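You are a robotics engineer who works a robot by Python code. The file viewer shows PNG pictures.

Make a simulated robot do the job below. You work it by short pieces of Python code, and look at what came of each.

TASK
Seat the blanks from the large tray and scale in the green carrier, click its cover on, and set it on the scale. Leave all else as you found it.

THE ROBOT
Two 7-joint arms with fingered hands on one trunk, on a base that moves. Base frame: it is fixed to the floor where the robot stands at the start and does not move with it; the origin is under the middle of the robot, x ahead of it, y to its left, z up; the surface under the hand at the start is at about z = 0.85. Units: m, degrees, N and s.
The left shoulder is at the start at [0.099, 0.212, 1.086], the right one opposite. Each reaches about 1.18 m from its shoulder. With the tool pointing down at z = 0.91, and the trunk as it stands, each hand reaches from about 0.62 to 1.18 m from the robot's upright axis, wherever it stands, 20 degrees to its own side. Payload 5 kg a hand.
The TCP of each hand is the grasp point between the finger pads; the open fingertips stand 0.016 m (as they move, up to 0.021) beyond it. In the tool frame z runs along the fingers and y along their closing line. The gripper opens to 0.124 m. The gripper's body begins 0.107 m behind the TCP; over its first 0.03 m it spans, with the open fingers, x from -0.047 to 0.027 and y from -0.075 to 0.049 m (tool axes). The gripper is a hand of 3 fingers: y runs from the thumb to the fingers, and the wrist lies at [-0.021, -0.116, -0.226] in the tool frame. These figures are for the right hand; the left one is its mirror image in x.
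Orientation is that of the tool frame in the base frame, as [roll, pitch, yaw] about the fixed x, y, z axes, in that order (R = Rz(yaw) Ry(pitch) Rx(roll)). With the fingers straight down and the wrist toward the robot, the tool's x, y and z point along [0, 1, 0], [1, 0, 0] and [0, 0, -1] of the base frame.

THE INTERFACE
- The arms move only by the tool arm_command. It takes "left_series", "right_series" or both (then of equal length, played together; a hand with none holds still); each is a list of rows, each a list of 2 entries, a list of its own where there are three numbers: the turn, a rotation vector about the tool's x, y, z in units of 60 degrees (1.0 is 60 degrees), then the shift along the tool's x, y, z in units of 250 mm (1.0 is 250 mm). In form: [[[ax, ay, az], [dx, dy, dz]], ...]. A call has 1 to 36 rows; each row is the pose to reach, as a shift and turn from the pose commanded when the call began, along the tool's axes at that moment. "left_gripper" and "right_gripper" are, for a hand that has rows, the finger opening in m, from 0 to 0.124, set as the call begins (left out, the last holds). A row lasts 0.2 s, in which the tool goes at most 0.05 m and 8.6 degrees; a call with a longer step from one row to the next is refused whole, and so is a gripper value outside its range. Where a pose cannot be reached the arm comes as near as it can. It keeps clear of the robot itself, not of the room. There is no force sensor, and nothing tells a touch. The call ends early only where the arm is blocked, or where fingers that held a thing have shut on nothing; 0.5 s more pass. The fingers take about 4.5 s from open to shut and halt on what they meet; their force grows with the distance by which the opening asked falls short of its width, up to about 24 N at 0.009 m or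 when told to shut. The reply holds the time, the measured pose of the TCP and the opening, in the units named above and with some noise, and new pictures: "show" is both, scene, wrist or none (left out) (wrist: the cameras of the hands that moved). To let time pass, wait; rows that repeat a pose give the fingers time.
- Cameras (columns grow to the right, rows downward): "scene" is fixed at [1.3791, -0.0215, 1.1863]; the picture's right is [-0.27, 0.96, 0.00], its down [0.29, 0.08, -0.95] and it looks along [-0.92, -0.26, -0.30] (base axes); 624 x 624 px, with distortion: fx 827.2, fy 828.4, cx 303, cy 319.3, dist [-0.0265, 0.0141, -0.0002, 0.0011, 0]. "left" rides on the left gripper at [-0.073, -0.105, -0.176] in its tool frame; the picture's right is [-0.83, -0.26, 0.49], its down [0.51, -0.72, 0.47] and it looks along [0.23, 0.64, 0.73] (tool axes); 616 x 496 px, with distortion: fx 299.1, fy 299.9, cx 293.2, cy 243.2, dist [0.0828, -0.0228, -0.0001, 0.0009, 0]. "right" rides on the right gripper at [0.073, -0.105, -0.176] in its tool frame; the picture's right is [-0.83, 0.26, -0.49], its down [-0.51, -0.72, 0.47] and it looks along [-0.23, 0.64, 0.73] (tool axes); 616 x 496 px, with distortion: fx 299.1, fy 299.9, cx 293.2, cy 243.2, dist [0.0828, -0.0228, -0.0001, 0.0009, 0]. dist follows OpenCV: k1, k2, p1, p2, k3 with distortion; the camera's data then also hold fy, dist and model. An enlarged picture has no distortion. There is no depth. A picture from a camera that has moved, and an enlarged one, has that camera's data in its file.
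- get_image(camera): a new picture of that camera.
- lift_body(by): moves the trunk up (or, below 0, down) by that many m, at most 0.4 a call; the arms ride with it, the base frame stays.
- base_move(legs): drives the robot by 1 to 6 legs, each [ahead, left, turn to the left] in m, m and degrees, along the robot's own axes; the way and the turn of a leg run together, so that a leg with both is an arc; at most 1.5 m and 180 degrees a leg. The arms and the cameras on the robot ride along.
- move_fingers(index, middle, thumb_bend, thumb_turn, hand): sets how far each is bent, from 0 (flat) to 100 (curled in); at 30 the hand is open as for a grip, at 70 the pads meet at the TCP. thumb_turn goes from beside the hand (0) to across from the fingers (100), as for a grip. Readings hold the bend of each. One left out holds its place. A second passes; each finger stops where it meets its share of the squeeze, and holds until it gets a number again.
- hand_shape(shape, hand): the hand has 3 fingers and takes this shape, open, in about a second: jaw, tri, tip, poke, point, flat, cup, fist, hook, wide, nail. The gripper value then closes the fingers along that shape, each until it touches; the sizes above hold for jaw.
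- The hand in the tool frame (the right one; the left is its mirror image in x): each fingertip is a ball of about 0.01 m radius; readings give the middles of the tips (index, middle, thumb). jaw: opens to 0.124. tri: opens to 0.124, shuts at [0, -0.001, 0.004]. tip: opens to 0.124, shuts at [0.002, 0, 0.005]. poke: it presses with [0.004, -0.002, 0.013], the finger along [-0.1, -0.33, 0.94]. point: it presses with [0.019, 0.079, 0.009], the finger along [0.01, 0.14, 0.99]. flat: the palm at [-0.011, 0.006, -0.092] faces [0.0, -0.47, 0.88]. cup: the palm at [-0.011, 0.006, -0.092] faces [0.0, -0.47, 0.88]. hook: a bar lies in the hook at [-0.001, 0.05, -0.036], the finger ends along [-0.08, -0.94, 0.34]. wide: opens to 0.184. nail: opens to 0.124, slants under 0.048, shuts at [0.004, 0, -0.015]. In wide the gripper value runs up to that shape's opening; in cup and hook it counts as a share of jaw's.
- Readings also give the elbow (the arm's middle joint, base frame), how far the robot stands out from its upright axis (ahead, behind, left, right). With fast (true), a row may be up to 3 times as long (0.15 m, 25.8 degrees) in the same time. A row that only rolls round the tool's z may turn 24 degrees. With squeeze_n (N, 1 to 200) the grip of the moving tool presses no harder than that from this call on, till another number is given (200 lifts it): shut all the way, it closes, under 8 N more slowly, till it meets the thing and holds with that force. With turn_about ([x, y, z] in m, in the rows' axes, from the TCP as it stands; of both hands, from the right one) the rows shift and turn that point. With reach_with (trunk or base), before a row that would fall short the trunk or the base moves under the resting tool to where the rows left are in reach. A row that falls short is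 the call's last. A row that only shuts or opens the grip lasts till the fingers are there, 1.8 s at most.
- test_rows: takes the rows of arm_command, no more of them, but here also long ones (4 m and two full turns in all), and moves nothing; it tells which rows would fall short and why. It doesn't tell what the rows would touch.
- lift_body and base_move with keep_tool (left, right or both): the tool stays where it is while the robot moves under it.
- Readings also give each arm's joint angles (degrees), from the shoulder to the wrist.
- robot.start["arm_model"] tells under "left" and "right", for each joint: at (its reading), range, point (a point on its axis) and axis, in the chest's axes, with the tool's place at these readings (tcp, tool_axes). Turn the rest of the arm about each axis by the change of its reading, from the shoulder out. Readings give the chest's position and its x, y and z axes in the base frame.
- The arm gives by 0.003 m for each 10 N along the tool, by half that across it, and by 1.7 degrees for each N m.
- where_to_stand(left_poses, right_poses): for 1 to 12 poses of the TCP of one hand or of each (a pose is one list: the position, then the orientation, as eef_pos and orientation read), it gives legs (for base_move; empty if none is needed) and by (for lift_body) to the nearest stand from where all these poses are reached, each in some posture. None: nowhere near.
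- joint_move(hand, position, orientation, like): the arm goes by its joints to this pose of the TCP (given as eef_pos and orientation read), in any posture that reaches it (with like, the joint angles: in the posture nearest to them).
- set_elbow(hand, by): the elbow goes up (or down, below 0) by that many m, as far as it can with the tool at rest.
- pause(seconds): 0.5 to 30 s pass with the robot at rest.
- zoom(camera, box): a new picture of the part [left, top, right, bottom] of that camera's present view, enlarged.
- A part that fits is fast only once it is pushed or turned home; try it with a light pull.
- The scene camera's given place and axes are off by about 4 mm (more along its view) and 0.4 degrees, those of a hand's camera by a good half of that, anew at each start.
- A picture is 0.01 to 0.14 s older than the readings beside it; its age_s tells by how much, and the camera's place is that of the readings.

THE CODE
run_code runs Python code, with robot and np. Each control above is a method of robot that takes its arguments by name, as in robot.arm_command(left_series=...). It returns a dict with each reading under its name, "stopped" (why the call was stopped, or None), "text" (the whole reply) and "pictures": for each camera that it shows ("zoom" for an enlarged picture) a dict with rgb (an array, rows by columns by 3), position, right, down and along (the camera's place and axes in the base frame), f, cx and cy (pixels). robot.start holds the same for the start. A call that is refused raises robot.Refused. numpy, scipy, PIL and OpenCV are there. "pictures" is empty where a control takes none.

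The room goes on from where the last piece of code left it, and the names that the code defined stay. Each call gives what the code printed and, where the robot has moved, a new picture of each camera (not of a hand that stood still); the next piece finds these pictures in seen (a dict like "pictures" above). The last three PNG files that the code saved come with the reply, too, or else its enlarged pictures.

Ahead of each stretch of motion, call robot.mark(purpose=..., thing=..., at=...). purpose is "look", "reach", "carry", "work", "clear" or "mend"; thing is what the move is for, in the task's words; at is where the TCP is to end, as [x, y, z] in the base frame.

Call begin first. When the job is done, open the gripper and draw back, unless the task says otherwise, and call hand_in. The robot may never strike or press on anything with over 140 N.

Request:
begin()

```text
The code runs in /workdir/runs/start0.
t: 0.0
left_eef_pos: [0.7405, 0.1847, 1.024]
left_orientation: [180.0, -0.1, 90.1]
left_grip_width: 0.1238
left_shape: jaw
left_bend: [30.0, 30.0, 30.0, 97.0]
left_fingertips: [[-0.0087, 0.07, 0.0035], [0.0159, 0.0707, 0.0052], [0.0, -0.072, 0.0018]]
left_joint angles: [98.8, 34.6, -30.4, 115.8, 46.8, -115.2, 43.4]
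left_elbow: [0.4735, 0.4679, 0.926]
right_eef_pos: [0.5495, -0.4229, 1.0356]
right_orientation: [-180.0, 0.0, 90.0]
right_grip_width: 0.1241
right_shape: jaw
right_bend: [30.0, 30.0, 30.0, 97.0]
right_fingertips: [[0.0092, 0.0709, 0.0032], [-0.0166, 0.0718, 0.0048], [-0.0004, -0.0711, 0.0018]]
right_joint angles: [60.4, 120.9, -14.9, 131.6, 96.7, -49.3, 38.6]
right_elbow: [0.0348, -0.6286, 1.3185]
trunk travel left (down, up): [-0.275, 0.289]
robot x, y, heading: [0.0057, -0.0014, 0.2]
stands out: [0.836, 0.297, 0.561, 0.723]
chest position: [0.0837, 0.0006, 1.0974]
chest axes: [[0.8072, 0.0, -0.5902], [0.0, 1.0, 0.0], [0.5902, 0.0, 0.8072]]
at 0 s; pictures: scene, right, left
```

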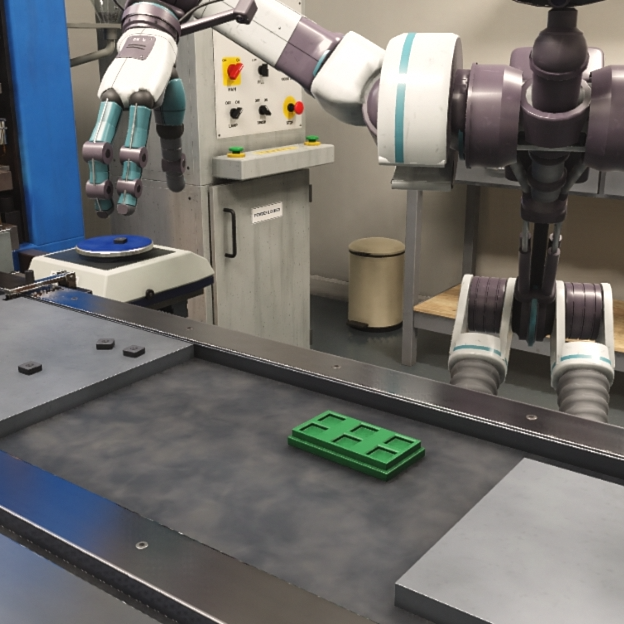

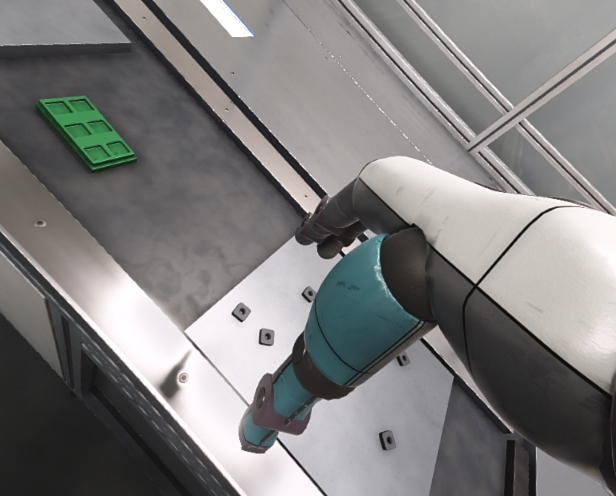

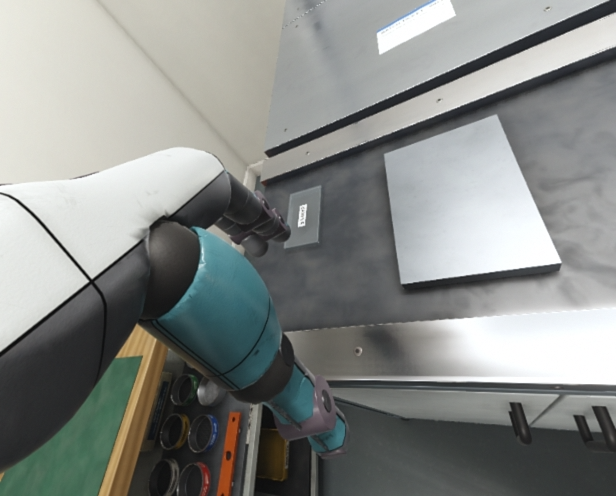

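```python
import json
print(robot.start.keys())
print(robot.start['text'])
print(json.dumps(robot.start['arm_model'])[:4000])
for k,p in robot.start['pictures'].items():
    print(k,{a:b for a,b in p.items() if a!='rgb'})
z=robot.zoom(camera='scene',box=[270,370,440,510])
z=robot.zoom(camera='scene',box=[20,190,230,330])
z=robot.zoom(camera='left',box=[250,160,360,270])
print({a:b for a,b in z['pictures']['zoom'].items() if a!='rgb'}, z['pictures']['zoom']['rgb'].shape)
```

```text
dict_keys(['stopped', 'text', 't', 'left_eef_pos', 'left_orientation', 'left_grip_width', 'left_shape', 'left_bend', 'left_fingertips', 'left_joint angles', 'left_elbow', 'right_eef_pos', 'right_orientation', 'right_grip_width', 'right_shape', 'right_bend', 'right_fingertips', 'right_joint angles', 'right_elbow', 'trunk travel left (down, up)', 'robot x, y, heading', 'stands out', 'chest position', 'chest axes', 'pictures', 'arm_model'])
t: 0.0
left_eef_pos: [0.7405, 0.1847, 1.024]
left_orientation: [180.0, -0.1, 90.1]
left_grip_width: 0.1238
left_shape: jaw
left_bend: [30.0, 30.0, 30.0, 97.0]
left_fingertips: [[-0.0087, 0.07, 0.0035], [0.0159, 0.0707, 0.0052], [0.0, -0.072, 0.0018]]
left_joint angles: [98.8, 34.6, -30.4, 115.8, 46.8, -115.2, 43.4]
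left_elbow: [0.4735, 0.4679, 0.926]
right_eef_pos: [0.5495, -0.4229, 1.0356]
right_orientation: [-180.0, 0.0, 90.0]
right_grip_width: 0.1241
right_shape: jaw
right_bend: [30.0, 30.0, 30.0, 97.0]
right_fingertips: [[0.0092, 0.0709, 0.0032], [-0.0166, 0.0718, 0.0048], [-0.0004, -0.0711, 0.0018]]
right_joint angles: [60.4, 120.9, -14.9, 131.6, 96.7, -49.3, 38.6]
right_elbow: [0.0348, -0.6286, 1.3185]
trunk travel left (down, up): [-0.275, 0.289]
robot x, y, heading: [0.0057, -0.0014, 0.2]
stands out: [0.836, 0.297, 0.561, 0.723]
chest position: [0.0837, 0.0006, 1.0974]
chest axes: [[0.8072, 0.0, -0.5902], [0.0, 1.0, 0.0], [0.5902, 0.0, 0.8072]]
{"left": {"at": [98.76, 34.56, -30.41, 115.76, 46.81, -115.17, 43.43], "range": [[-66.0, 170.0], [-23.0, 147.0], [-147.0, 147.0], [2.0, 144.0], [-164.0, 164.0], [-115.0, 115.0], [-172.0, 172.0]], "point": [[0.02, 0.1279, 0.0], [0.02, 0.2117, 0.0], [0.1368, 0.2931, 0.018], [0.4148, 0.4681, 0.0922], [0.413, 0.3921, 0.2166], [0.348, 0.2053, 0.4425], [0.4006, 0.2053, 0.4266]], "axis": [[0.0, -1.0, 0.0], [-0.1524, 0.0, 0.9883], [-0.8139, -0.5673, -0.1255], [0.5607, -0.7102, -0.4258], [0.2164, 0.622, -0.7525], [-0.199, -0.7265, -0.6578], [-0.9571, -0.0002, 0.2897]], "slides": [false, false, false, false, false, false, false], "tcp": [0.5745, 0.184, 0.3288], "tool_axes": [[-0.0002, 1.0, -0.0003], [0.8074, 0.0004, 0.59], [0.59, -0.0001, -0.8074]]}, "right": {"at": [60.37, 120.86, -14.87, 131.62, 96.74, -49.25, 38.56], "range": [[-66.0, 170.0], [-23.0, 147.0], [-147.0, 147.0], [2.0, 144.0], [-164.0, 164.0], [-115.0, 115.0], [-172.0, 172.0]], "point": [[0.02, -0.128, 0.0], [0.02, -0.2117, 0.0], [-0.044, -0.3349, 0.0364], [-0.1693, -0.6271, 0.1476], [-0.0527, -0.5867, 0.2253], [0.1865, -0.445, 0.3388], [0.2391, -0.445, 0.3229]], "axis": [[0.0,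 -1.0, 0.0], [-0.4944, 0.0, -0.8692], [-0.4459, -0.8584, 0.2536], [-0.5943, 0.4958, 0.6333], [0.7965, 0.4717, 0.3782], [0.1802, -0.7823, 0.5963], [0.9572, -0.0003, -0.2896]], "slides": [false, false, false, false, false, false, false], "tcp": [0.413, -0.4237, 0.2251], "tool_axes": [[0.0005, 1.0, 0.0004], [0.8073, -0.0006, 0.5901], [0.5901, 0.0001, -0.8073]]}}
scene {'position': array([ 1.3791, -0.0215,  1.1863]), 'right': array([-0.268 ,  0.9634,  0.    ]), 'down': array([ 0.2907,  0.0808, -0.9534]), 'along': array([-0.9185, -0.2555, -0.3017]), 'f': 827.2, 'cx': 303.0, 'cy': 319.3, 'fy': 828.4, 'dist': array([-0.0265,  0.0141, -0.0002,  0.0011,  0.    ]), 'model': 'radial', 'age_s': 0.033}
right {'position': array([ 0.4436, -0.3507,  1.2127]), 'right': array([ 0.2622, -0.8296,  0.4929]), 'down': array([-0.7222, -0.5075, -0.4698]), 'along': array([ 0.6399, -0.2329, -0.7322]), 'f': 299.1, 'cx': 293.2, 'cy': 243.2, 'fy': 299.9, 'dist': array([ 0.0828, -0.0228, -0.0001,  0.0009,  0.    ]), 'model': 'radial', 'age_s': 0.031}
left {'position': array([0.6342, 0.1106, 1.2004]), 'right': array([-0.2612, -0.8301, -0.4928]), 'down': array([-0.7219,  0.5069, -0.4712]), 'along': array([ 0.6409,  0.2326, -0.7315]), 'f': 299.1, 'cx': 293.2, 'cy': 243.2, 'fy': 299.9, 'dist': array([ 0.0828, -0.0228, -0.0001,  0.0009,  0.    ]), 'model': 'radial', 'age_s': 0.057}
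{'position': array([0.6342, 0.1106, 1.2004]), 'right': array([-0.2612, -0.8301, -0.4928]), 'down': array([-0.7219,  0.5069, -0.4712]), 'along': array([ 0.6409,  0.2326, -0.7315]), 'f': 1371.8, 'cx': 254.5, 'cy': 377.8, 'age_s': 0.057} (500, 616, 3)
at 0 s; pictures: 002_zoom.png, 003_zoom.png, 004_zoom.png
```

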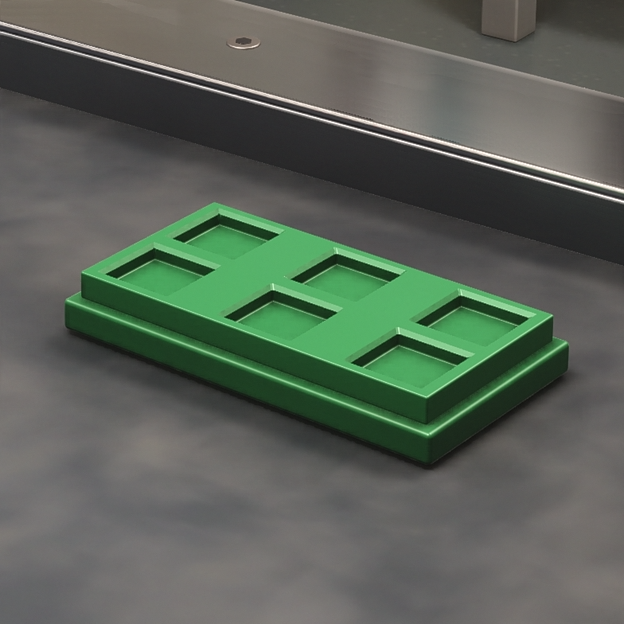

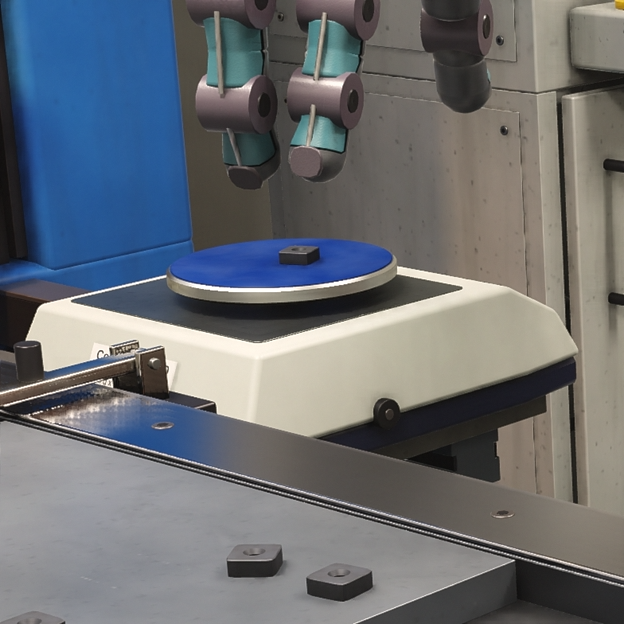

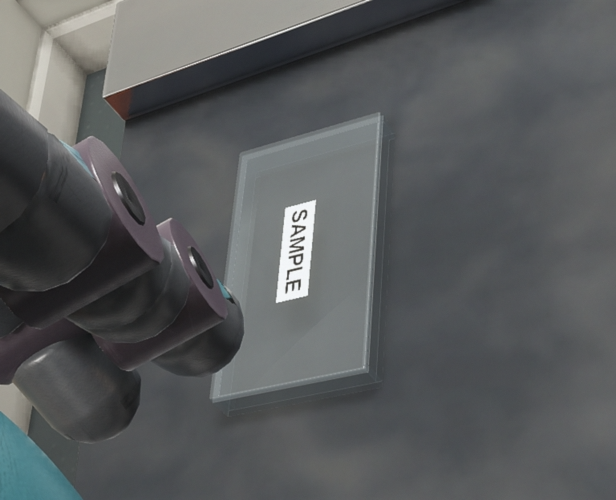

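```python
Z={}
def zm(cam,box,name=None):
    p=robot.zoom(camera=cam,box=[int(round(b)) for b in box])['pictures']['zoom']
    if name: Z[name]=p
    return p
zm('right',[20,70,160,190],'r_car')
zm('right',[215,265,335,365],'r_b1')
zm('right',[340,330,480,470],'r_b2')
for k,p in Z.items(): print(k,{a:b for a,b in p.items() if a!='rgb'},p['rgb'].shape)
```

```text
r_car {'position': array([ 0.4436, -0.3507,  1.2127]), 'right': array([ 0.2622, -0.8296,  0.4929]), 'down': array([-0.7222, -0.5075, -0.4698]), 'along': array([ 0.6399, -0.2329, -0.7322]), 'f': 1286.5, 'cx': 1145.2, 'cy': 717.6, 'age_s': 0.031} (500, 616, 3)
r_b1 {'position': array([ 0.4436, -0.3507,  1.2127]), 'right': array([ 0.2622, -0.8296,  0.4929]), 'down': array([-0.7222, -0.5075, -0.4698]), 'along': array([ 0.6399, -0.2329, -0.7322]), 'f': 1522.7, 'cx': 399.8, 'cy': -110.2, 'age_s': 0.031} (500, 616, 3)
r_b2 {'position': array([ 0.4436, -0.3507,  1.2127]), 'right': array([ 0.2622, -0.8296,  0.4929]), 'down': array([-0.7222, -0.5075, -0.4698]), 'along': array([ 0.6399, -0.2329, -0.7322]), 'f': 1117.6, 'cx': -113.4, 'cy': -313.1, 'age_s': 0.031} (500, 616, 3)
at 0 s; pictures: 005_zoom.png, 006_zoom.png, 007_zoom.png
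```

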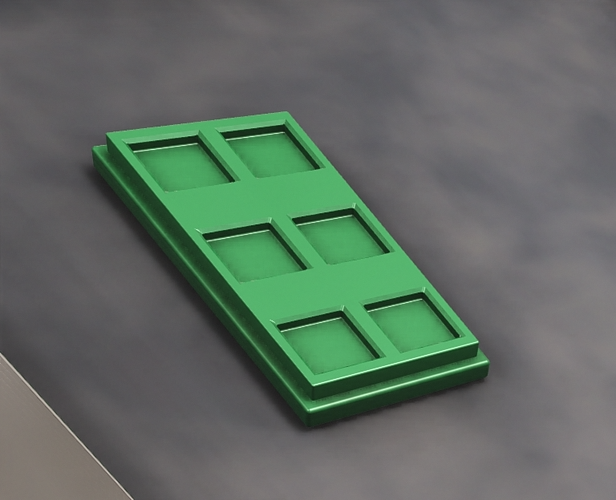

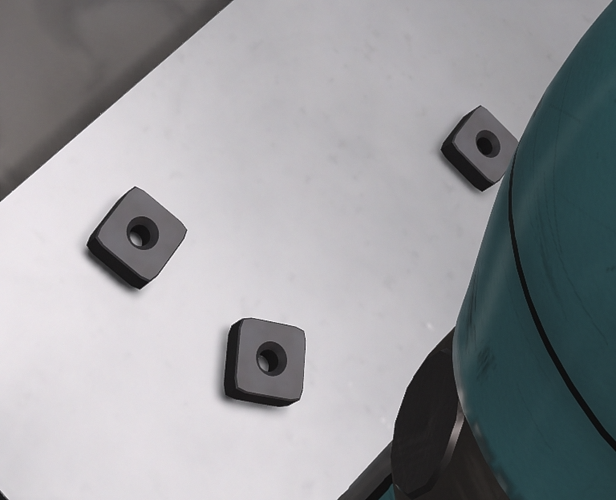

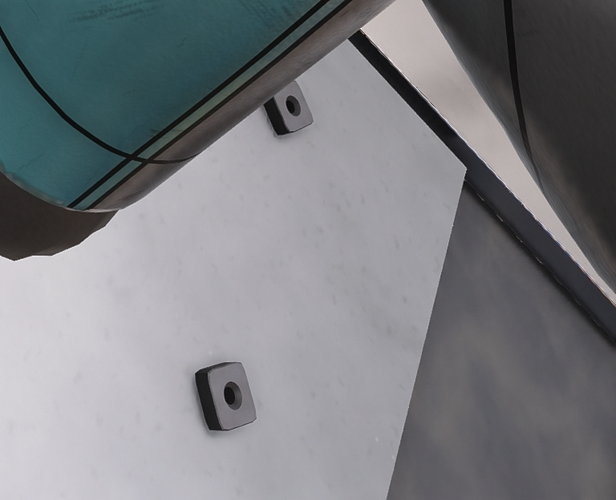

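```python
import cv2
from PIL import Image
from scipy.spatial.transform import Rotation as Rot, Slerp
from scipy.optimize import least_squares
np.set_printoptions(precision=4,suppress=True,linewidth=160)
def ray(p,uv):
    u,v=uv
    fy=p.get('fy',p['f'])
    if 'dist' in p:
        K=np.array([[p['f'],0,p['cx']],[0,fy,p['cy']],[0,0,1]])
        x,y=cv2.undistortPointsIter(np.array([[[u,v]]],float),K,np.array(p['dist']),None,None,(3,100,1e-9))[0,0]
    else:
        x=(u-p['cx'])/p['f'];y=(v-p['cy'])/fy
    d=np.array(p['right'])*x+np.array(p['down'])*y+np.array(p['along'])
    return np.array(p['position']),d/np.linalg.norm(d)
def onz(p,uv,z):
    o,d=ray(p,uv);return o+d*(z-o[2])/d[2]
def proj(p,P):
    P=np.atleast_2d(P)-np.array(p['position'])
    x=P@p['right'];y=P@p['down'];z=P@p['along'];x=x/z;y=y/z
    if 'dist' in p:
        k1,k2,p1,p2,k3=p['dist'];r2=x*x+y*y;s=1+k1*r2+k2*r2*r2
        x,y=x*s+2*p1*x*y+p2*(r2+2*x*x),y*s+p1*(r2+2*y*y)+2*p2*x*y
    return np.stack([p['cx']+p['f']*x,p['cy']+p.get('fy',p['f'])*y],-1)
def tri(*obs):
    A=np.zeros((3,3));b=np.zeros(3);rs=[ray(p,uv) for p,uv in obs]
    for o,d in rs:
        M=np.eye(3)-np.outer(d,d);A+=M;b+=M@o
    X=np.linalg.solve(A,b)
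    return X,[float(np.linalg.norm((np.eye(3)-np.outer(d,d))@(X-o))) for o,d in rs]
def ortho(p,x0,x1,y0,y1,z,res):
    # picture: up=+x, left=+y
    xs=np.arange(x1,x0,-res);ys=np.arange(y1,y0,-res)
    X,Y=np.meshgrid(xs,ys,indexing='ij')
    P=np.stack([X.ravel(),Y.ravel(),np.full(X.size,z)],-1)
    uv=proj(p,P).astype(np.float32)
    Q=P-p['position'];zz=Q@p['along'];bad=(zz<0.01)|(np.hypot(Q@p['right'],Q@p['down'])/np.maximum(zz,1e-3)>1.5)
    uv[bad]=-10
    return cv2.remap(p['rgb'],uv[:,0].reshape(X.shape),uv[:,1].reshape(X.shape),cv2.INTER_CUBIC)
def save(a,n): Image.fromarray(a).save(n)
S0=robot.start['pictures']
zm('scene',[280,375,432,515],'s_car')
zm('scene',[80,305,160,385],'s_b1')
zm('scene',[65,200,170,300],'s_sc')
for k,p in Z.items(): print(k,p['f'],p['cx'],p['cy'],p['rgb'].shape)
```

```text
r_car 1286.5 1145.2 717.6 (500, 616, 3)
r_b1 1522.7 399.8 -110.2 (500, 616, 3)
r_b2 1117.6 -113.4 -313.1 (500, 616, 3)
s_car 3391.2 94.5 -203.5 (624, 624, 3)
s_b1 6415.2 1734.2 112.1 (624, 624, 3)
s_sc 4884.4 1410.0 721.6 (624, 624, 3)
at 0 s; pictures: 008_zoom.png, 009_zoom.png, 010_zoom.png
```

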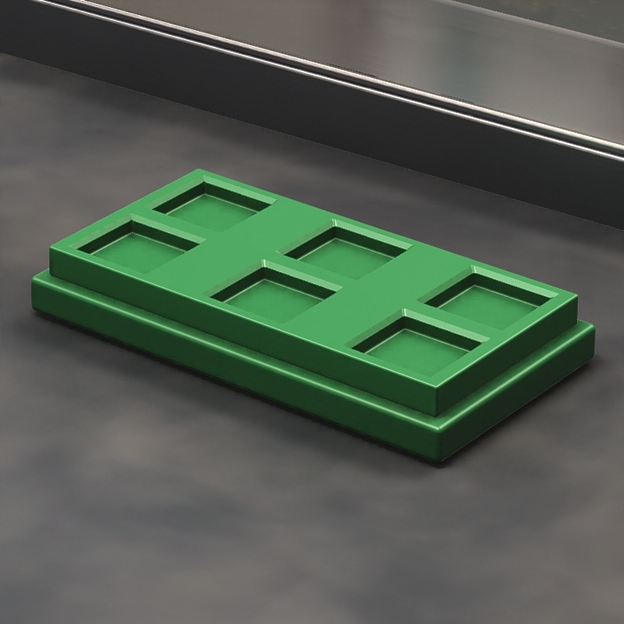

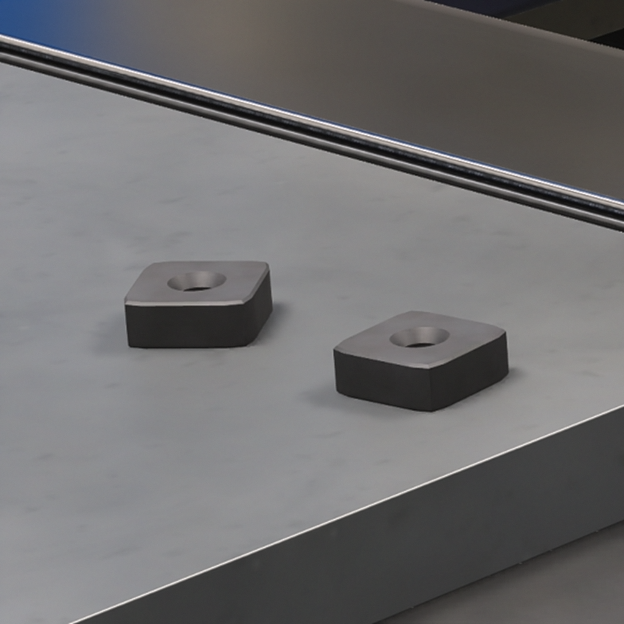

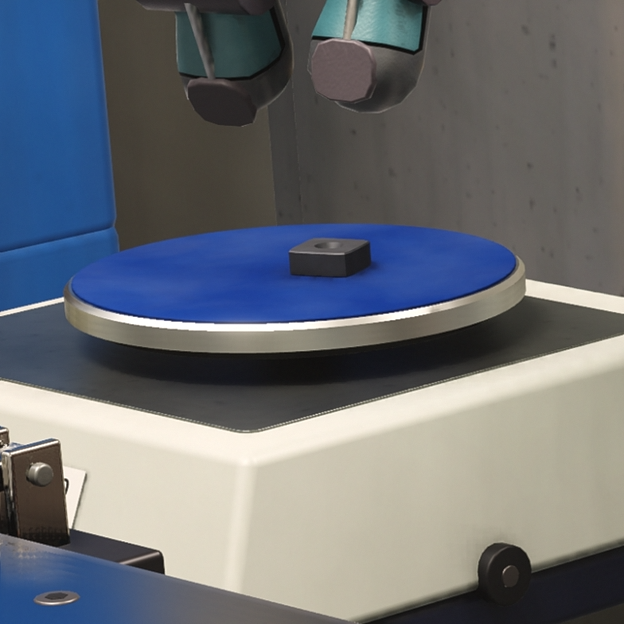

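```python
sc=dict(A=(50,248),B=(198,169),C=(578,292),D=(437,388))
rc=dict(C=(106,133),D=(288,111),A=(479,342),B=(312,387))
CC={}
for k in 'ABCD':
    X,e=tri((Z['s_car'],sc[k]),(Z['r_car'],rc[k]));CC[k]=X;print(k,X,e)
for a,b in ['AB','BC','CD','DA']: 
    d=CC[b]-CC[a];print(a,b,np.linalg.norm(d),np.degrees(np.arctan2(d[1],d[0])))
print(tri((Z['s_b1'],(419.5,336.5)),(Z['r_b1'],(142,233))))
print(tri((Z['s_b1'],(196,280.5)),(Z['r_b1'],(271,358.5))))
print(tri((S0['scene'],(30,365)),(Z['r_b1'],(488,143))))
print('tray corner',tri((S0['scene'],(194,345)),(S0['right'],(185,331))))
print('small tray corner',tri((S0['scene'],(396,583)),(S0['right'],(130,43)),(S0['left'],(497,115))))
print('small tray corner',tri((S0['scene'],(525,458)),(S0['left'],(561,263))))
print('screw',tri((S0['scene'],(336,366)),(S0['right'],(41,223))))
print('screw',tri((S0['scene'],(189,327)),(S0['right'],(183,378))))
ims=[ortho(S0[k],0.1,1.2,-0.9,0.7,0.85,0.002) for k in ['scene','right','left']]
save(np.vstack(ims),'o.png')
```

```text
A [ 0.732  -0.2116  0.8698] [1.2830865784773973e-05, 1.2830865784802735e-05]
B [ 0.6845 -0.1905  0.8707] [0.00038217409452937797, 0.00038217409452936236]
C [ 0.7261 -0.0991  0.8703] [0.0018640168373579703, 0.0018640168373580217]
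D [ 0.7736 -0.1202  0.869 ] [0.0012998425536824483, 0.0012998425536823648]
A B 0.05194440356145622 156.0565477896177
B C 0.10038952923352946 65.52952234527432
C D 0.051995046480757055 -23.954167427699275
D A 0.10038223468090646 -114.4949178980789
(array([ 0.6013, -0.4284,  0.8802]), [0.003195814034855476, 0.0031958140348555715])
(array([ 0.5887, -0.4699,  0.8801]), [0.003734507932247927, 0.003734507932248227])
(array([ 0.6753, -0.5111,  0.878 ]), [0.003808729938112593, 0.003808729938112523])
tray corner (array([ 0.554 , -0.379 ,  0.8735]), [0.0011730386582661579, 0.001173038658266234])
small tray corner (array([ 0.9285, -0.087 ,  0.8676]), [0.0017522668037062738, 0.0014722517149203954, 0.0023813446896907326])
small tray corner (array([ 0.7378, -0.0111,  0.8724]), [0.0012452513578771907, 0.0012452513578772135])
screw (array([ 0.5878, -0.2066,  0.8778]), [0.0008454249209121479, 0.0008454249209123201])
screw (array([ 0.5128, -0.4004,  0.8799]), [0.003035341838348254, 0.00303534183834812])
at 0 s; pictures: o.png
```

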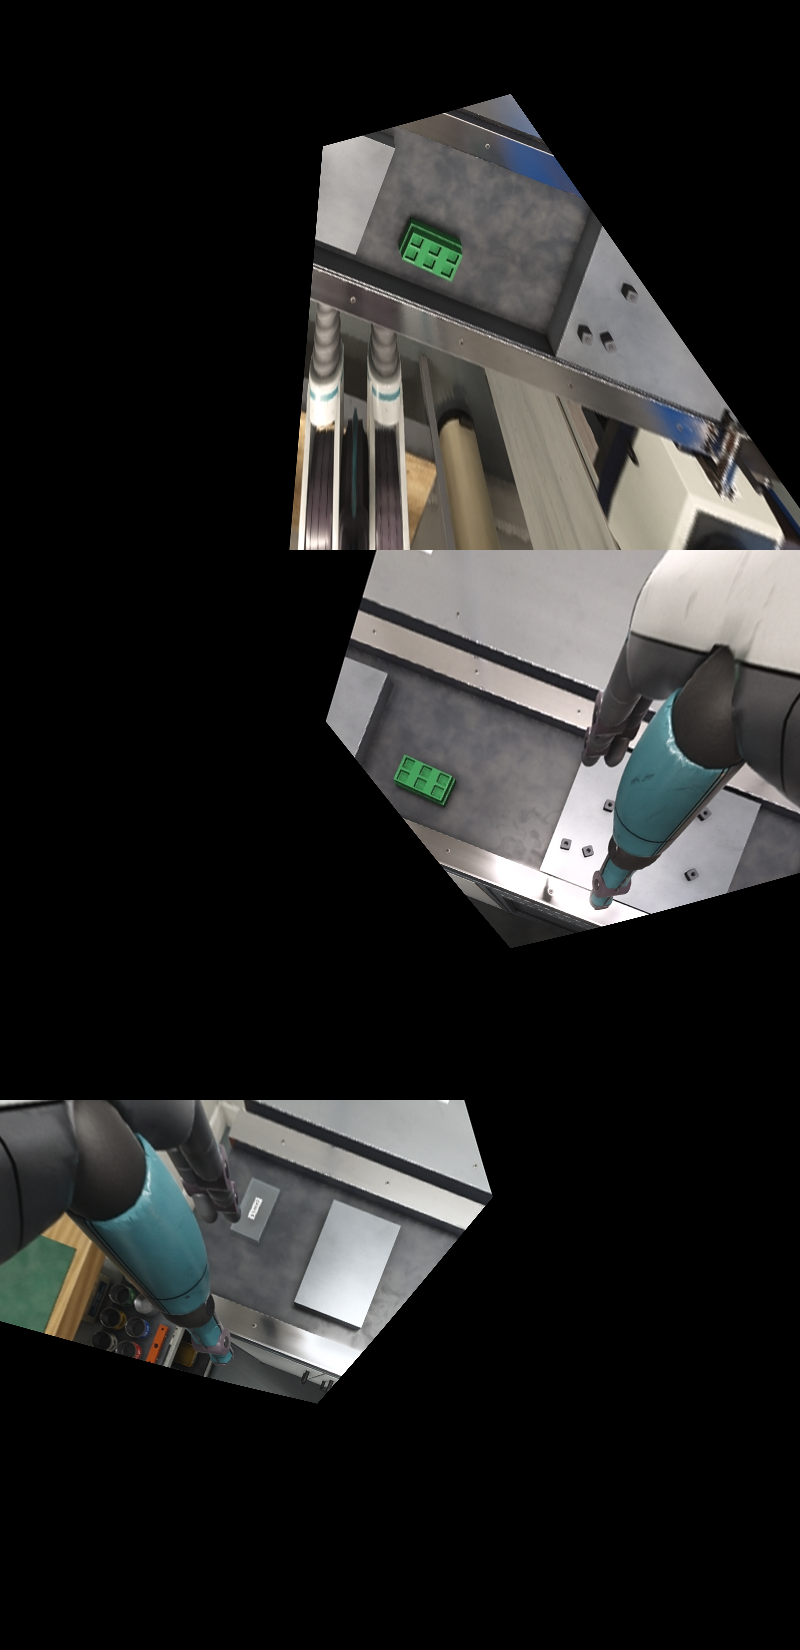

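```python
def zat(cam,P,half=50,ref=None):
    p=ref if ref is not None else robot.get_image(camera=cam)['pictures'][cam]
    uv=proj(p,P)[0];H,W=p['rgb'].shape[:2]
    hy=half*H/W
    u=np.clip(uv[0],half,W-half);v=np.clip(uv[1],hy,H-hy)
    return zm(cam,[u-half,v-hy,u+half,v+hy])
def orthoc(p,c,half,res,grid=0.005):
    im=ortho(p,c[0]-half,c[0]+half,c[1]-half,c[1]+half,c[2],res).copy()
    n=int(round(2*half/res));im=np.ascontiguousarray(im[:n,:n])
    return im
r=robot.get_image(camera='right');print(r.keys());print(r['text'])
B0=[onz(Z['r_b1'],(142,233),.88),onz(Z['r_b1'],(271,358.5),.88),onz(Z['r_b1'],(488,143),.88),onz(Z['r_b2'],(293.5,105),.88),onz(Z['r_b2'],(233,395),.88)]
ims=[]
for i,b in enumerate(B0):
    print(b);p=zat('right',b,ref=S0['right']);Z['r0_b%d'%i]=p
    ims.append(orthoc(p,b,0.016,0.0001))
ims.append(ims[0]*0)
save(np.vstack([np.hstack(ims[:3]),np.hstack(ims[3:])]),'o.png')
cc=np.mean(list(CC.values()),0);print(cc)
save(np.hstack([orthoc(Z['r_car'],cc,0.065,0.0002),orthoc(Z['s_car'],cc,0.065,0.0002)]),'o2.png')
```

```text
dict_keys(['stopped', 'text', 'taken', 'pictures'])
taken
[ 0.5998 -0.4254  0.88  ]
[ 0.5868 -0.4662  0.88  ]
[ 0.6713 -0.5062  0.88  ]
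[ 0.656  -0.6817  0.88  ]
[ 0.5436 -0.6586  0.88  ]
[ 0.729  -0.1554  0.8699]
at 0 s; pictures: o.png, o2.png
```

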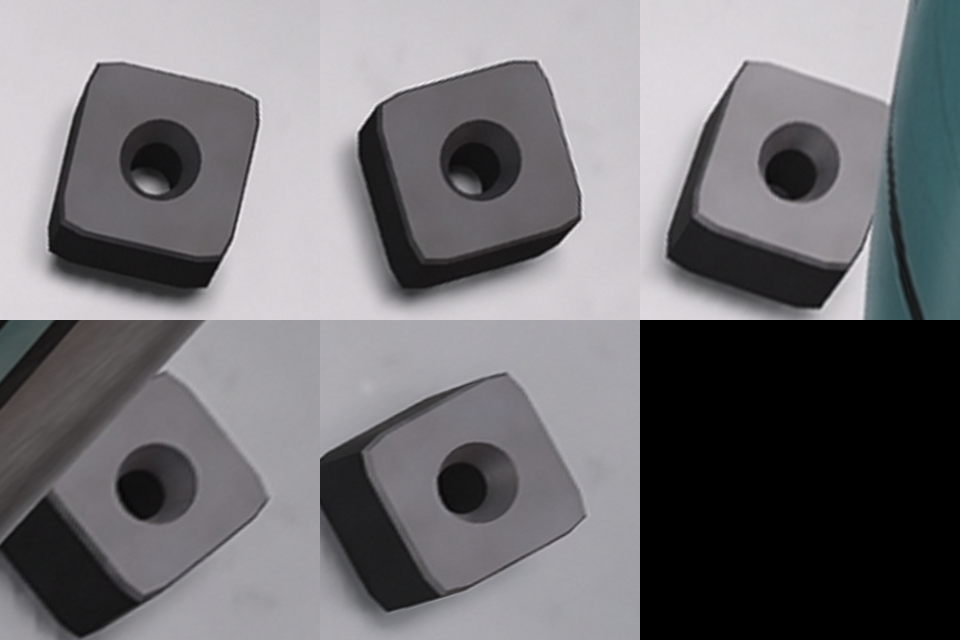

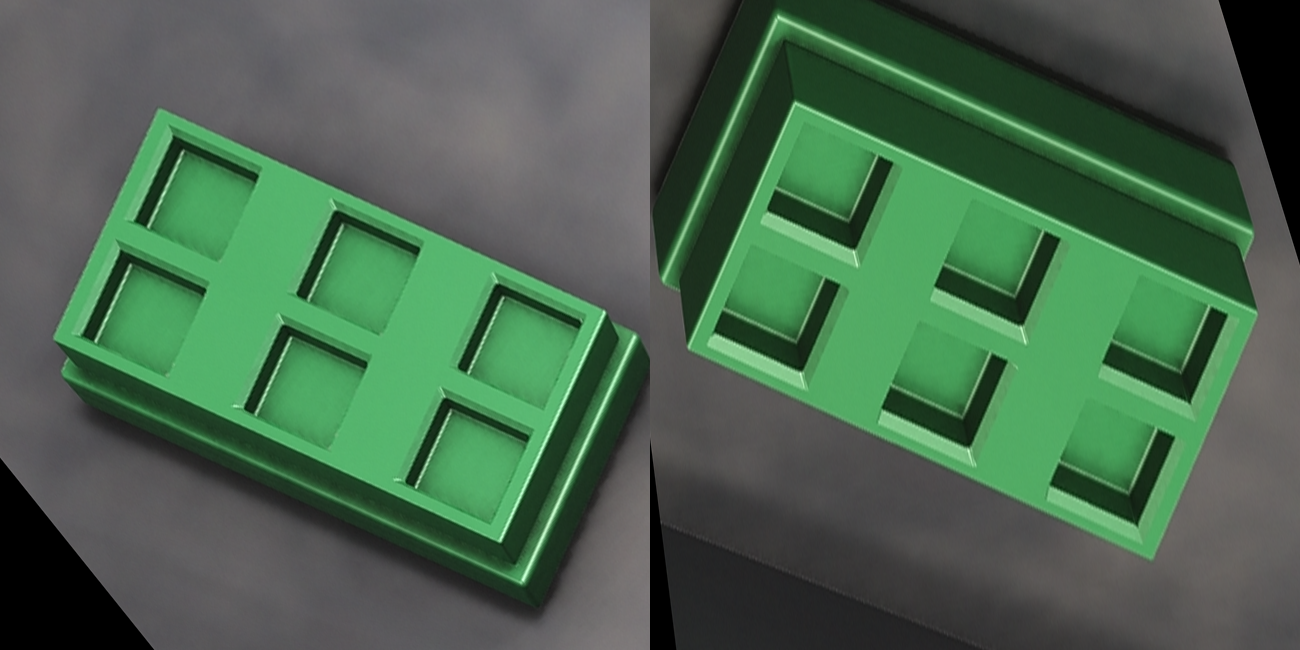

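```python
import time
def tiles(cam,n=4):
    W,H=(624,624) if cam=='scene' else (616,496)
    w,h=W/n*1.15,H/n*1.15;out=[]
    for j in range(n):
        for i in range(n):
            x=(W-w)*i/(n-1);y=(H-h)*j/(n-1)
            out.append(zm(cam,[x,y,x+w,y+h]))
    return out
t=time.time()
T0={c:tiles(c,5) for c in ['scene','right','left']};print(time.time()-t)
AM=robot.start['arm_model']
def fk(hand,q,rd):
    m=AM[hand];R=np.eye(3);t=np.zeros(3);pts=[]
    for i in range(7):
        p=np.array(m['point'][i]);a=np.array(m['axis'][i]);a/=np.linalg.norm(a)
        pts.append(R@p+t)
        Ri=Rot.from_rotvec(a*np.radians(q[i]-m['at'][i])).as_matrix()
        t=t+R@(p-Ri@p);R=R@Ri
    C=np.array(rd['chest axes']).T;c=np.array(rd['chest position'])
    return C@(R@m['tcp']+t)+c, C@R@np.array(m['tool_axes']).T, np.array(pts)@C.T+c
for h in ['left','right']:
    print(fk(h,AM[h]['at'],robot.start))
def Rdown(a): return Rot.from_euler('xyz',[180,0,90+a],degrees=True).as_matrix()
def pose(rd,h): return np.array(rd[h+'_eef_pos']),Rot.from_euler('xyz',rd[h+'_orientation'],degrees=True).as_matrix()
CMD={h:(pose(robot.start,h)[0],Rdown(0)) for h in ['left','right']}
def rows_of(h,ps,base=None):
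    p0,R0=base or CMD[h]
    return [[list(map(float,np.degrees(Rot.from_matrix(R0.T@R).as_rotvec())/60)),list(map(float,R0.T@(np.array(p)-p0)/0.25))] for p,R in ps]
ps=[([.588,-.468,.95],Rdown(17)),([.588,-.468,.87],Rdown(17)),([.588,-.468,.93],Rdown(17)),([.73,-.155,.93],Rdown(65.5)),([.73,-.155,.87],Rdown(65.5)),([.6,-.427,.87],Rdown(76)),([.673,-.508,.87],Rdown(71)),([.656,-.68,.87],Rdown(37)),([.544,-.66,.87],Rdown(28)),([.2,-.65,.95],Rdown(0)),([.2,-.65,.90],Rdown(-30))]
print(robot.test_rows(right_series=rows_of('right',ps))['text'])
save(S0['scene']['rgb'][:20,:20],'o.png')
```

```text
48.3896803855896
(array([0.7415, 0.1846, 1.0237]), array([[-0.0003,  1.    , -0.0003],
       [ 1.    ,  0.0004, -0.0001],
       [-0.0001, -0.0003, -1.    ]]), array([[0.0998, 0.1285, 1.0856],
       [0.0998, 0.2123, 1.0856],
       [0.2047, 0.2937, 1.0312],
       [0.4729, 0.4687, 0.927 ],
       [0.5449, 0.3927, 1.0285],
       [0.6258, 0.2059, 1.2492],
       [0.6588, 0.2059, 1.2053]]))
(array([ 0.5499, -0.4231,  1.0353]), array([[ 0.0006,  0.9999, -0.0001],
       [ 1.    , -0.0006,  0.0001],
       [ 0.    , -0.0001, -0.9999]]), array([[ 0.0998, -0.1274,  1.0856],
       [ 0.0998, -0.2111,  1.0856],
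       [ 0.0697, -0.3343,  1.1528],
       [ 0.0342, -0.6265,  1.3165],
       [ 0.1741, -0.5861,  1.3104],
       [ 0.4342, -0.4444,  1.2608],
       [ 0.4673, -0.4444,  1.2169]]))
every row is in reach
right fingertips at the last pose, as now bent (base frame): [[0.265, -0.678, 0.896], [0.254, -0.7, 0.895], [0.137, -0.615, 0.898]]
at 0 s; pictures: scene, o.png
```

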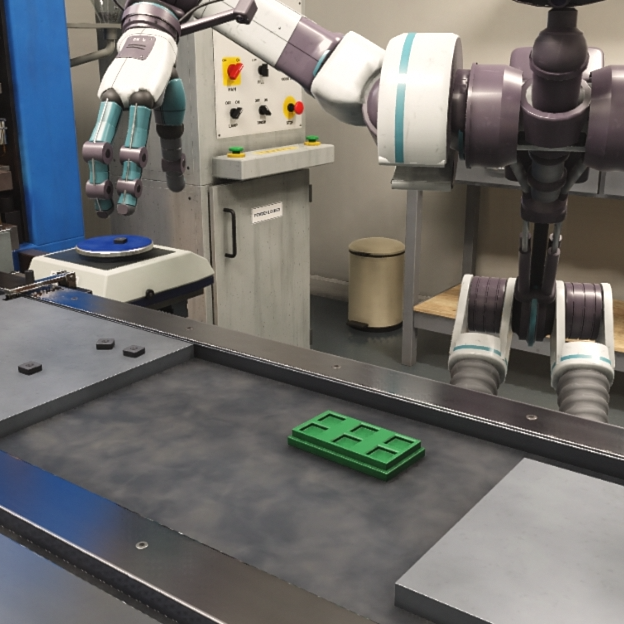

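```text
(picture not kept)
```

```python
LOG=[];RD=robot.start
def plan(h,wps,vmax=0.04,wmax=7.0,nmin=2,blend=0.03,start=None):
    """smooth path through waypoints [(pos,R)], corners rounded, eased in and out"""
    p0,R0=start or CMD[h]
    P=[np.array(p0,float)]+[np.array(p,float) for p,_ in wps]
    V=[np.zeros(3)]+[Rot.from_matrix(R0.T@R).as_rotvec() for _,R in wps]
    k=vmax/np.radians(wmax)
    X=[np.r_[p,v*k] for p,v in zip(P,V)]
    pts=[X[0]]
    for i in range(1,len(X)-1):
        a,b,c=X[i-1],X[i],X[i+1]
        la,lc=np.linalg.norm((b-a)[:3])+1e-9,np.linalg.norm((c-b)[:3])+1e-9
        s=b+(a-b)*min(0.5,blend/la);e=b+(c-b)*min(0.5,blend/lc)
        pts+=list(np.linspace(pts[-1],s,20))[1:]
        pts+=[(1-t)**2*s+2*t*(1-t)*b+t*t*e for t in np.linspace(0,1,20)[1:]]
    pts+=list(np.linspace(pts[-1],X[-1],20))[1:]
    pts=np.array(pts);d=np.diff(pts,axis=0)
    L=np.r_[0,np.cumsum(np.maximum(np.linalg.norm(d[:,:3],axis=1),np.linalg.norm(d[:,3:],axis=1))+1e-12)]
    n=nmin
    while True:
        i=np.arange(n);w=np.minimum(1,np.minimum(i+0.7,n-1-i+0.6)/2.5);w=w/w.sum()
        if w.max()*L[-1]<=vmax*1.0001: break
        n+=1
    s=np.cumsum(w)*L[-1]
    Y=np.stack([np.interp(s,L,pts[:,j]) for j in range(6)],-1)
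    return [(y[:3],R0@Rot.from_rotvec(y[3:]/k).as_matrix()) for y in Y]
def brief(r,h):
    print('t',r['t'],'stop',r['stopped'],'|',h,r[h+'_eef_pos'],r[h+'_orientation'],'grip',r[h+'_grip_width'],'bend',r[h+'_bend'],'\n  tips',r[h+'_fingertips'],'\n  q',r[h+'_joint angles'],'elbow',r[h+'_elbow'],'cmd',CMD[h][0],'chest',r['chest position'])
def play(h,ps,grip=None,**kw):
    global RD
    a={h+'_series':rows_of(h,ps)}
    if grip is not None: a[h+'_gripper']=float(grip)
    r=robot.arm_command(**a,**kw)
    CMD[h]=(np.array(ps[-1][0]),ps[-1][1]);RD=r;LOG.append((h,CMD[h],r))
    brief(r,h)
    if r['stopped']: print(r['text'])
    return r
def go(h,wps,grip=None,vmax=0.04,wmax=7.0,nmin=2,blend=0.03,**kw):
    return play(h,plan(h,wps,vmax,wmax,nmin,blend),grip,**kw)
robot.mark(purpose='reach',thing='first blank on the large tray',at=[0.588,-0.471,0.872])
r=robot.hand_shape(shape='nail',hand='right');print(r['text'])
r=go('right',[([0.588,-0.471,0.915],Rdown(17))],grip=0.028,nmin=14)
print(r['text'])
```

```text
t: 0.9
left_eef_pos: [0.7405, 0.1847, 1.024]
left_orientation: [180.0, -0.1, 90.1]
left_grip_width: 0.1238
left_shape: jaw
left_bend: [30.0, 30.0, 30.0, 97.0]
left_fingertips: [[-0.0087, 0.07, 0.0035], [0.0159, 0.0707, 0.0052], [0.0, -0.072, 0.0018]]
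left_joint angles: [98.8, 34.6, -30.4, 115.8, 46.8, -115.2, 43.4]
left_elbow: [0.4735, 0.4679, 0.926]
right_eef_pos: [0.5494, -0.4229, 1.0357]
right_orientation: [-180.0, 0.0, 90.0]
right_grip_width: 0.1193
right_shape: nail
right_bend: [32.0, 90.0, 30.0, 97.0]
right_fingertips: [[0.0011, 0.067, 0.0044], [-0.0129, -0.0035, -0.0503], [-0.0004, -0.0711, 0.0018]]
right_joint angles: [60.4, 120.9, -14.9, 131.6, 96.7, -49.2, 38.6]
right_elbow: [0.0348, -0.6286, 1.3185]
trunk travel left (down, up): [-0.275, 0.289]
robot x, y, heading: [0.0057, -0.0014, 0.2]
stands out: [0.836, 0.297, 0.561, 0.723]
chest position: [0.0836, 0.0006, 1.0974]
chest axes: [[0.8072, 0.0, -0.5902], [0.0, 1.0, 0.0], [0.5902, 0.0, 0.8072]]
t 4.1 stop None | right [0.5877, -0.4706, 0.9162] [-179.9, -0.1, 107.1] grip 0.0289 bend [71.0, 93.0, 50.0, 100.0] 
  tips [[0.0042, 0.0234, -0.0141], [-0.0128, -0.0043, -0.0573], [0.0028, -0.0246, -0.017]] 
  q [59.6, 108.7, -27.9, 123.6, 96.5, -41.5, 10.4] elbow [0.0749, -0.6721, 1.2258] cmd [ 0.588 -0.471  0.915] chest [0.0837, 0.0006, 1.0974]
t: 4.1
left_eef_pos: [0.7406, 0.1847, 1.0239]
left_orientation: [180.0, -0.1, 90.1]
left_grip_width: 0.1238
left_shape: jaw
left_bend: [30.0, 30.0, 30.0, 97.0]
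left_fingertips: [[-0.0087, 0.07, 0.0035], [0.0159, 0.0707, 0.0052], [0.0, -0.072, 0.0018]]
left_joint angles: [98.8, 34.6, -30.4, 115.8, 46.8, -115.2, 43.4]
left_elbow: [0.4735, 0.4679, 0.926]
right_eef_pos: [0.5877, -0.4706, 0.9162]
right_orientation: [-179.9, -0.1, 107.1]
right_grip_width: 0.0289
right_shape: nail
right_bend: [71.0, 93.0, 50.0, 100.0]
right_fingertips: [[0.0042, 0.0234, -0.0141], [-0.0128, -0.0043, -0.0573], [0.0028, -0.0246, -0.017]]
right_joint angles: [59.6, 108.7, -27.9, 123.6, 96.5, -41.5, 10.4]
right_elbow: [0.0749, -0.6721, 1.2258]
right joints allow a turn about the tool's z of: [170.0, -190.0]
trunk travel left (down, up): [-0.275, 0.289]
robot x, y, heading: [0.0057, -0.0014, 0.2]
stands out: [0.836, 0.297, 0.561, 0.758]
chest position: [0.0837, 0.0006, 1.0974]
chest axes: [[0.8072, 0.0, -0.5903], [0.0, 1.0, 0.0], [0.5903, 0.0, 0.8072]]
at 4 s; pictures: scene, right
```

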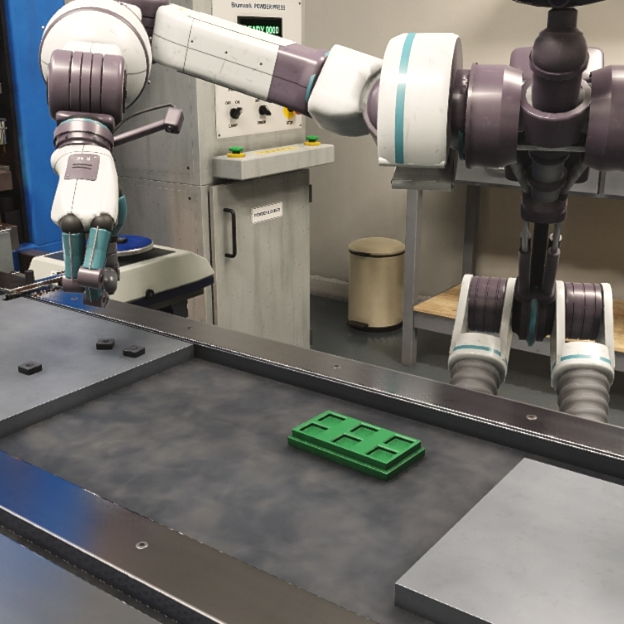

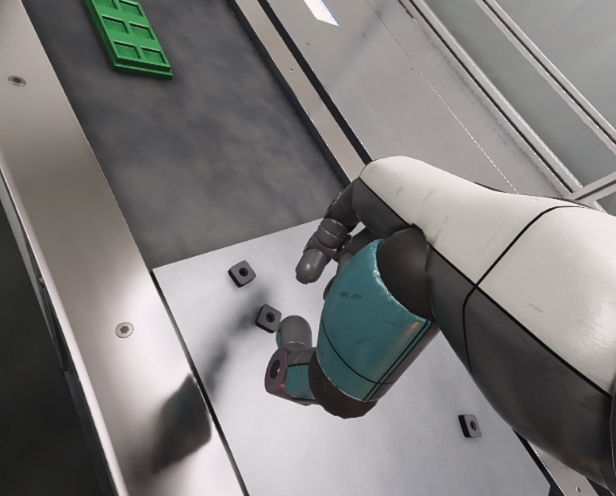

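```python
S1=dict(seen);RD1=RD
for rd,p in [(robot.start,S0['right']),(RD,S1['right'])]:
    P,R=pose(rd,'right');print(R.T@(p['position']-P),R.T@p['right'],R.T@p['down'],R.T@p['along'])
T1={'right':tiles('right',5)}
zm('right',[215,240,335,345],'r1_a')
zm('scene',[50,250,160,365],'s1_a')
zm('right',[70,0,190,96],'r1_car')
```

```text
[ 0.0722 -0.1059 -0.1771] [-0.8296  0.2622 -0.4929] [-0.5075 -0.7222  0.4698] [-0.2329  0.6399  0.7322]
[ 0.0742 -0.1053 -0.1749] [-0.8306  0.2606 -0.4921] [-0.5058 -0.7228  0.4708] [-0.233   0.64    0.7322]
at 4 s; pictures: 122_zoom.png, 123_zoom.png, 124_zoom.png
```

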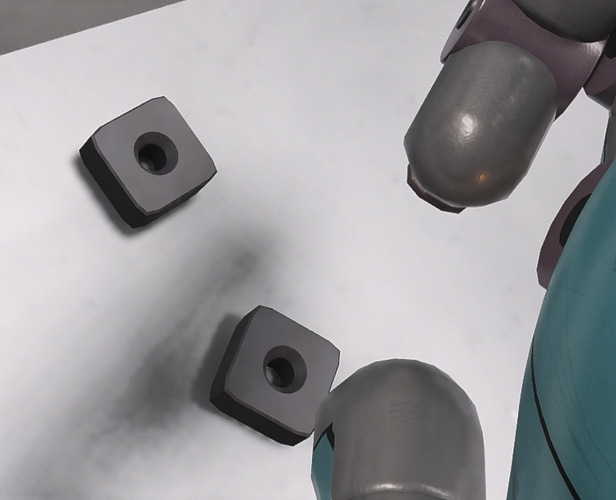

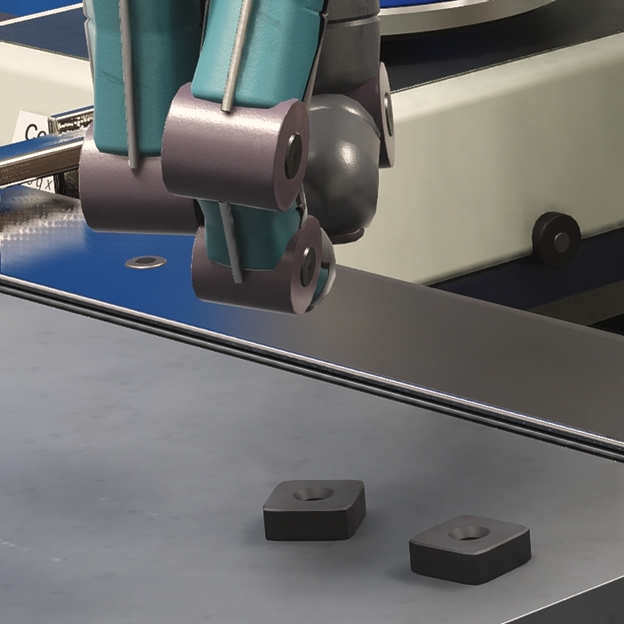

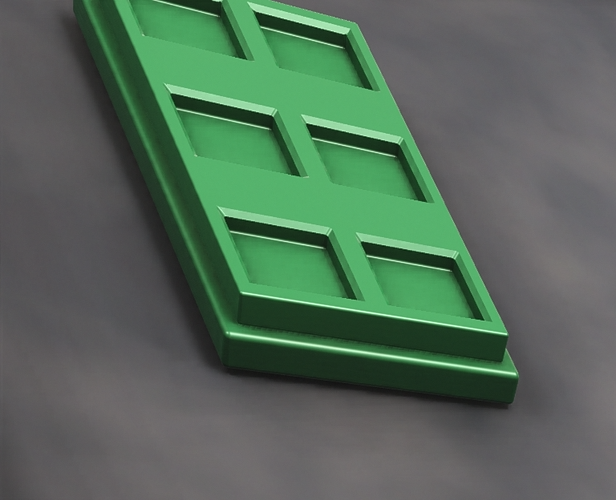

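```python
for c in ['left','right']:
    for i in range(3):
        p=robot.get_image(camera=c)['pictures'][c];print(c,p['position'],p['right'],p['along'],p['age_s'])
print(S0['left']['position'],S0['left']['right'],S1['right']['position'],Z['r1_a']['position'])
for rd in [robot.start,RD]:
    P,R,_=fk('right',rd['right_joint angles'],rd);print(P,Rot.from_matrix(R).as_euler('xyz',degrees=True),rd['right_eef_pos'],rd['right_orientation'])
```

```text
left [0.6343 0.1106 1.2004] [-0.2612 -0.8301 -0.4927] [ 0.6408  0.2326 -0.7316] 0.041
left [0.6343 0.1106 1.2004] [-0.2612 -0.8301 -0.4927] [ 0.6408  0.2326 -0.7316] 0.041
left [0.6343 0.1106 1.2004] [-0.2612 -0.8301 -0.4927] [ 0.6408  0.2326 -0.7316] 0.041
right [ 0.4656 -0.4309  1.0914] [ 0.4944 -0.7178  0.4902] [ 0.6786 -0.0337 -0.7337] 0.048
right [ 0.4656 -0.4309  1.0914] [ 0.4944 -0.7178  0.4902] [ 0.6786 -0.0337 -0.7337] 0.048
right [ 0.4656 -0.4309  1.0914] [ 0.4944 -0.7178  0.4902] [ 0.6786 -0.0337 -0.7337] 0.048
[0.6342 0.1106 1.2004] [-0.2612 -0.8301 -0.4928] [ 0.4656 -0.4309  1.0914] [ 0.4656 -0.4309  1.0914]
[ 0.5499 -0.4237  1.0355] [-179.986     0.0598   89.8727] [0.5495, -0.4229, 1.0356] [-180.0, 0.0, 90.0]
[ 0.5878 -0.4699  0.9139] [-179.7944   -0.1775  107.0261] [0.5877, -0.4706, 0.9162] [-179.9, -0.1, 107.1]
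at 4 s; pictures: none, as the robot has not moved
```

```python
from scipy.ndimage import map_coordinates, gaussian_filter1d, gaussian_filter
def samp(p,P):
    uv=proj(p,P.reshape(-1,3));g=p['rgb'].astype(np.float32)
    return np.stack([map_coordinates(g[...,c],[uv[:,1],uv[:,0]],order=1,mode='nearest') for c in range(3)],-1).reshape(P.shape[:-1]+(3,))
def edges(p,P,N,w,ns=61,sign=0):
    s=np.linspace(-w,w,ns);Q=P[:,None]+s[None,:,None]*N[:,None]
    I=samp(p,Q)
    px=np.linalg.norm(proj(p,P+N*(s[1]-s[0]))-proj(p,P),axis=1).mean()
    D=gaussian_filter1d(I,max(1,0.8/px),axis=1,order=1)
    G=np.linalg.norm(D,axis=2) if sign==0 else sign*D.mean(2)
    G=G*np.exp(-0.5*(s/w)**2)
    j=G.argmax(1);return Q[np.arange(len(P)),j],G.max(1)/px
def circ(p,c,r,w=0.0015):
    c=np.array(c,float);a=np.linspace(0,2*np.pi,72,endpoint=False);N=np.stack([np.cos(a),np.sin(a),0*a],-1)
    for ww in [w,w*0.6,w*0.35]:
        E,g=edges(p,c+r*N,N,ww)
        f=least_squares(lambda x:(np.hypot(E[:,0]-x[0],E[:,1]-x[1])-x[2])*1e3,[c[0],c[1],r],loss='cauchy',f_scale=0.08,x_scale=1e-3)
        c[:2]=f.x[:2];r=f.x[2]
    return c,r,np.median(abs(f.fun))
def best(T,P):
    def m(p):
        u,v=proj(p,P)[0];H,W=p['rgb'].shape[:2];return min(u,W-u,v,H-v)
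    p=max(T,key=m);return p if m(p)>12 else None
pts={'b%d'%i:b for i,b in enumerate(B0)}
pts['s0']=onz(S0['right'],(41,223),.879);pts['s1']=onz(S0['right'],(183,378),.879)
pts['s2']=onz(S0['right'],(227,109),.879);pts['s3']=onz(S0['right'],(305.5,196),.879)
pts['s4']=onz(S0['scene'],(531,417),.879);pts['s5']=onz(S0['scene'],(75,298),.879)
pts['s6']=onz(S0['left'],(440,100),.879)
VIEWS={'s':T0['scene'],'r0':T0['right'],'r1':T1['right'],'l0':T0['left']}
rows=[]
for v,T in VIEWS.items():
    row=[]
    for k,P in pts.items():
        p=best(T,P);row.append(orthoc(p,P,0.02,0.00033333)[:120,:120] if p else np.zeros((120,120,3),np.uint8))
    rows.append(np.hstack(row))
save(np.vstack(rows),'o.png');print(pts)
```

```text
{'b0': array([ 0.5998, -0.4254,  0.88  ]), 'b1': array([ 0.5868, -0.4662,  0.88  ]), 'b2': array([ 0.6713, -0.5062,  0.88  ]), 'b3': array([ 0.656 , -0.6817,  0.88  ]), 'b4': array([ 0.5436, -0.6586,  0.88  ]), 's0': array([ 0.5874, -0.2079,  0.879 ]), 's1': array([ 0.5119, -0.3976,  0.879 ]), 's2': array([ 0.9182, -0.2608,  0.879 ]), 's3': array([ 0.8431, -0.4486,  0.879 ]), 's4': array([ 0.6685, -0.0067,  0.879 ]), 's5': array([ 0.4345, -0.6024,  0.879 ]), 's6': array([ 0.9998, -0.0596,  0.879 ])}
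at 4 s; pictures: o.png
```

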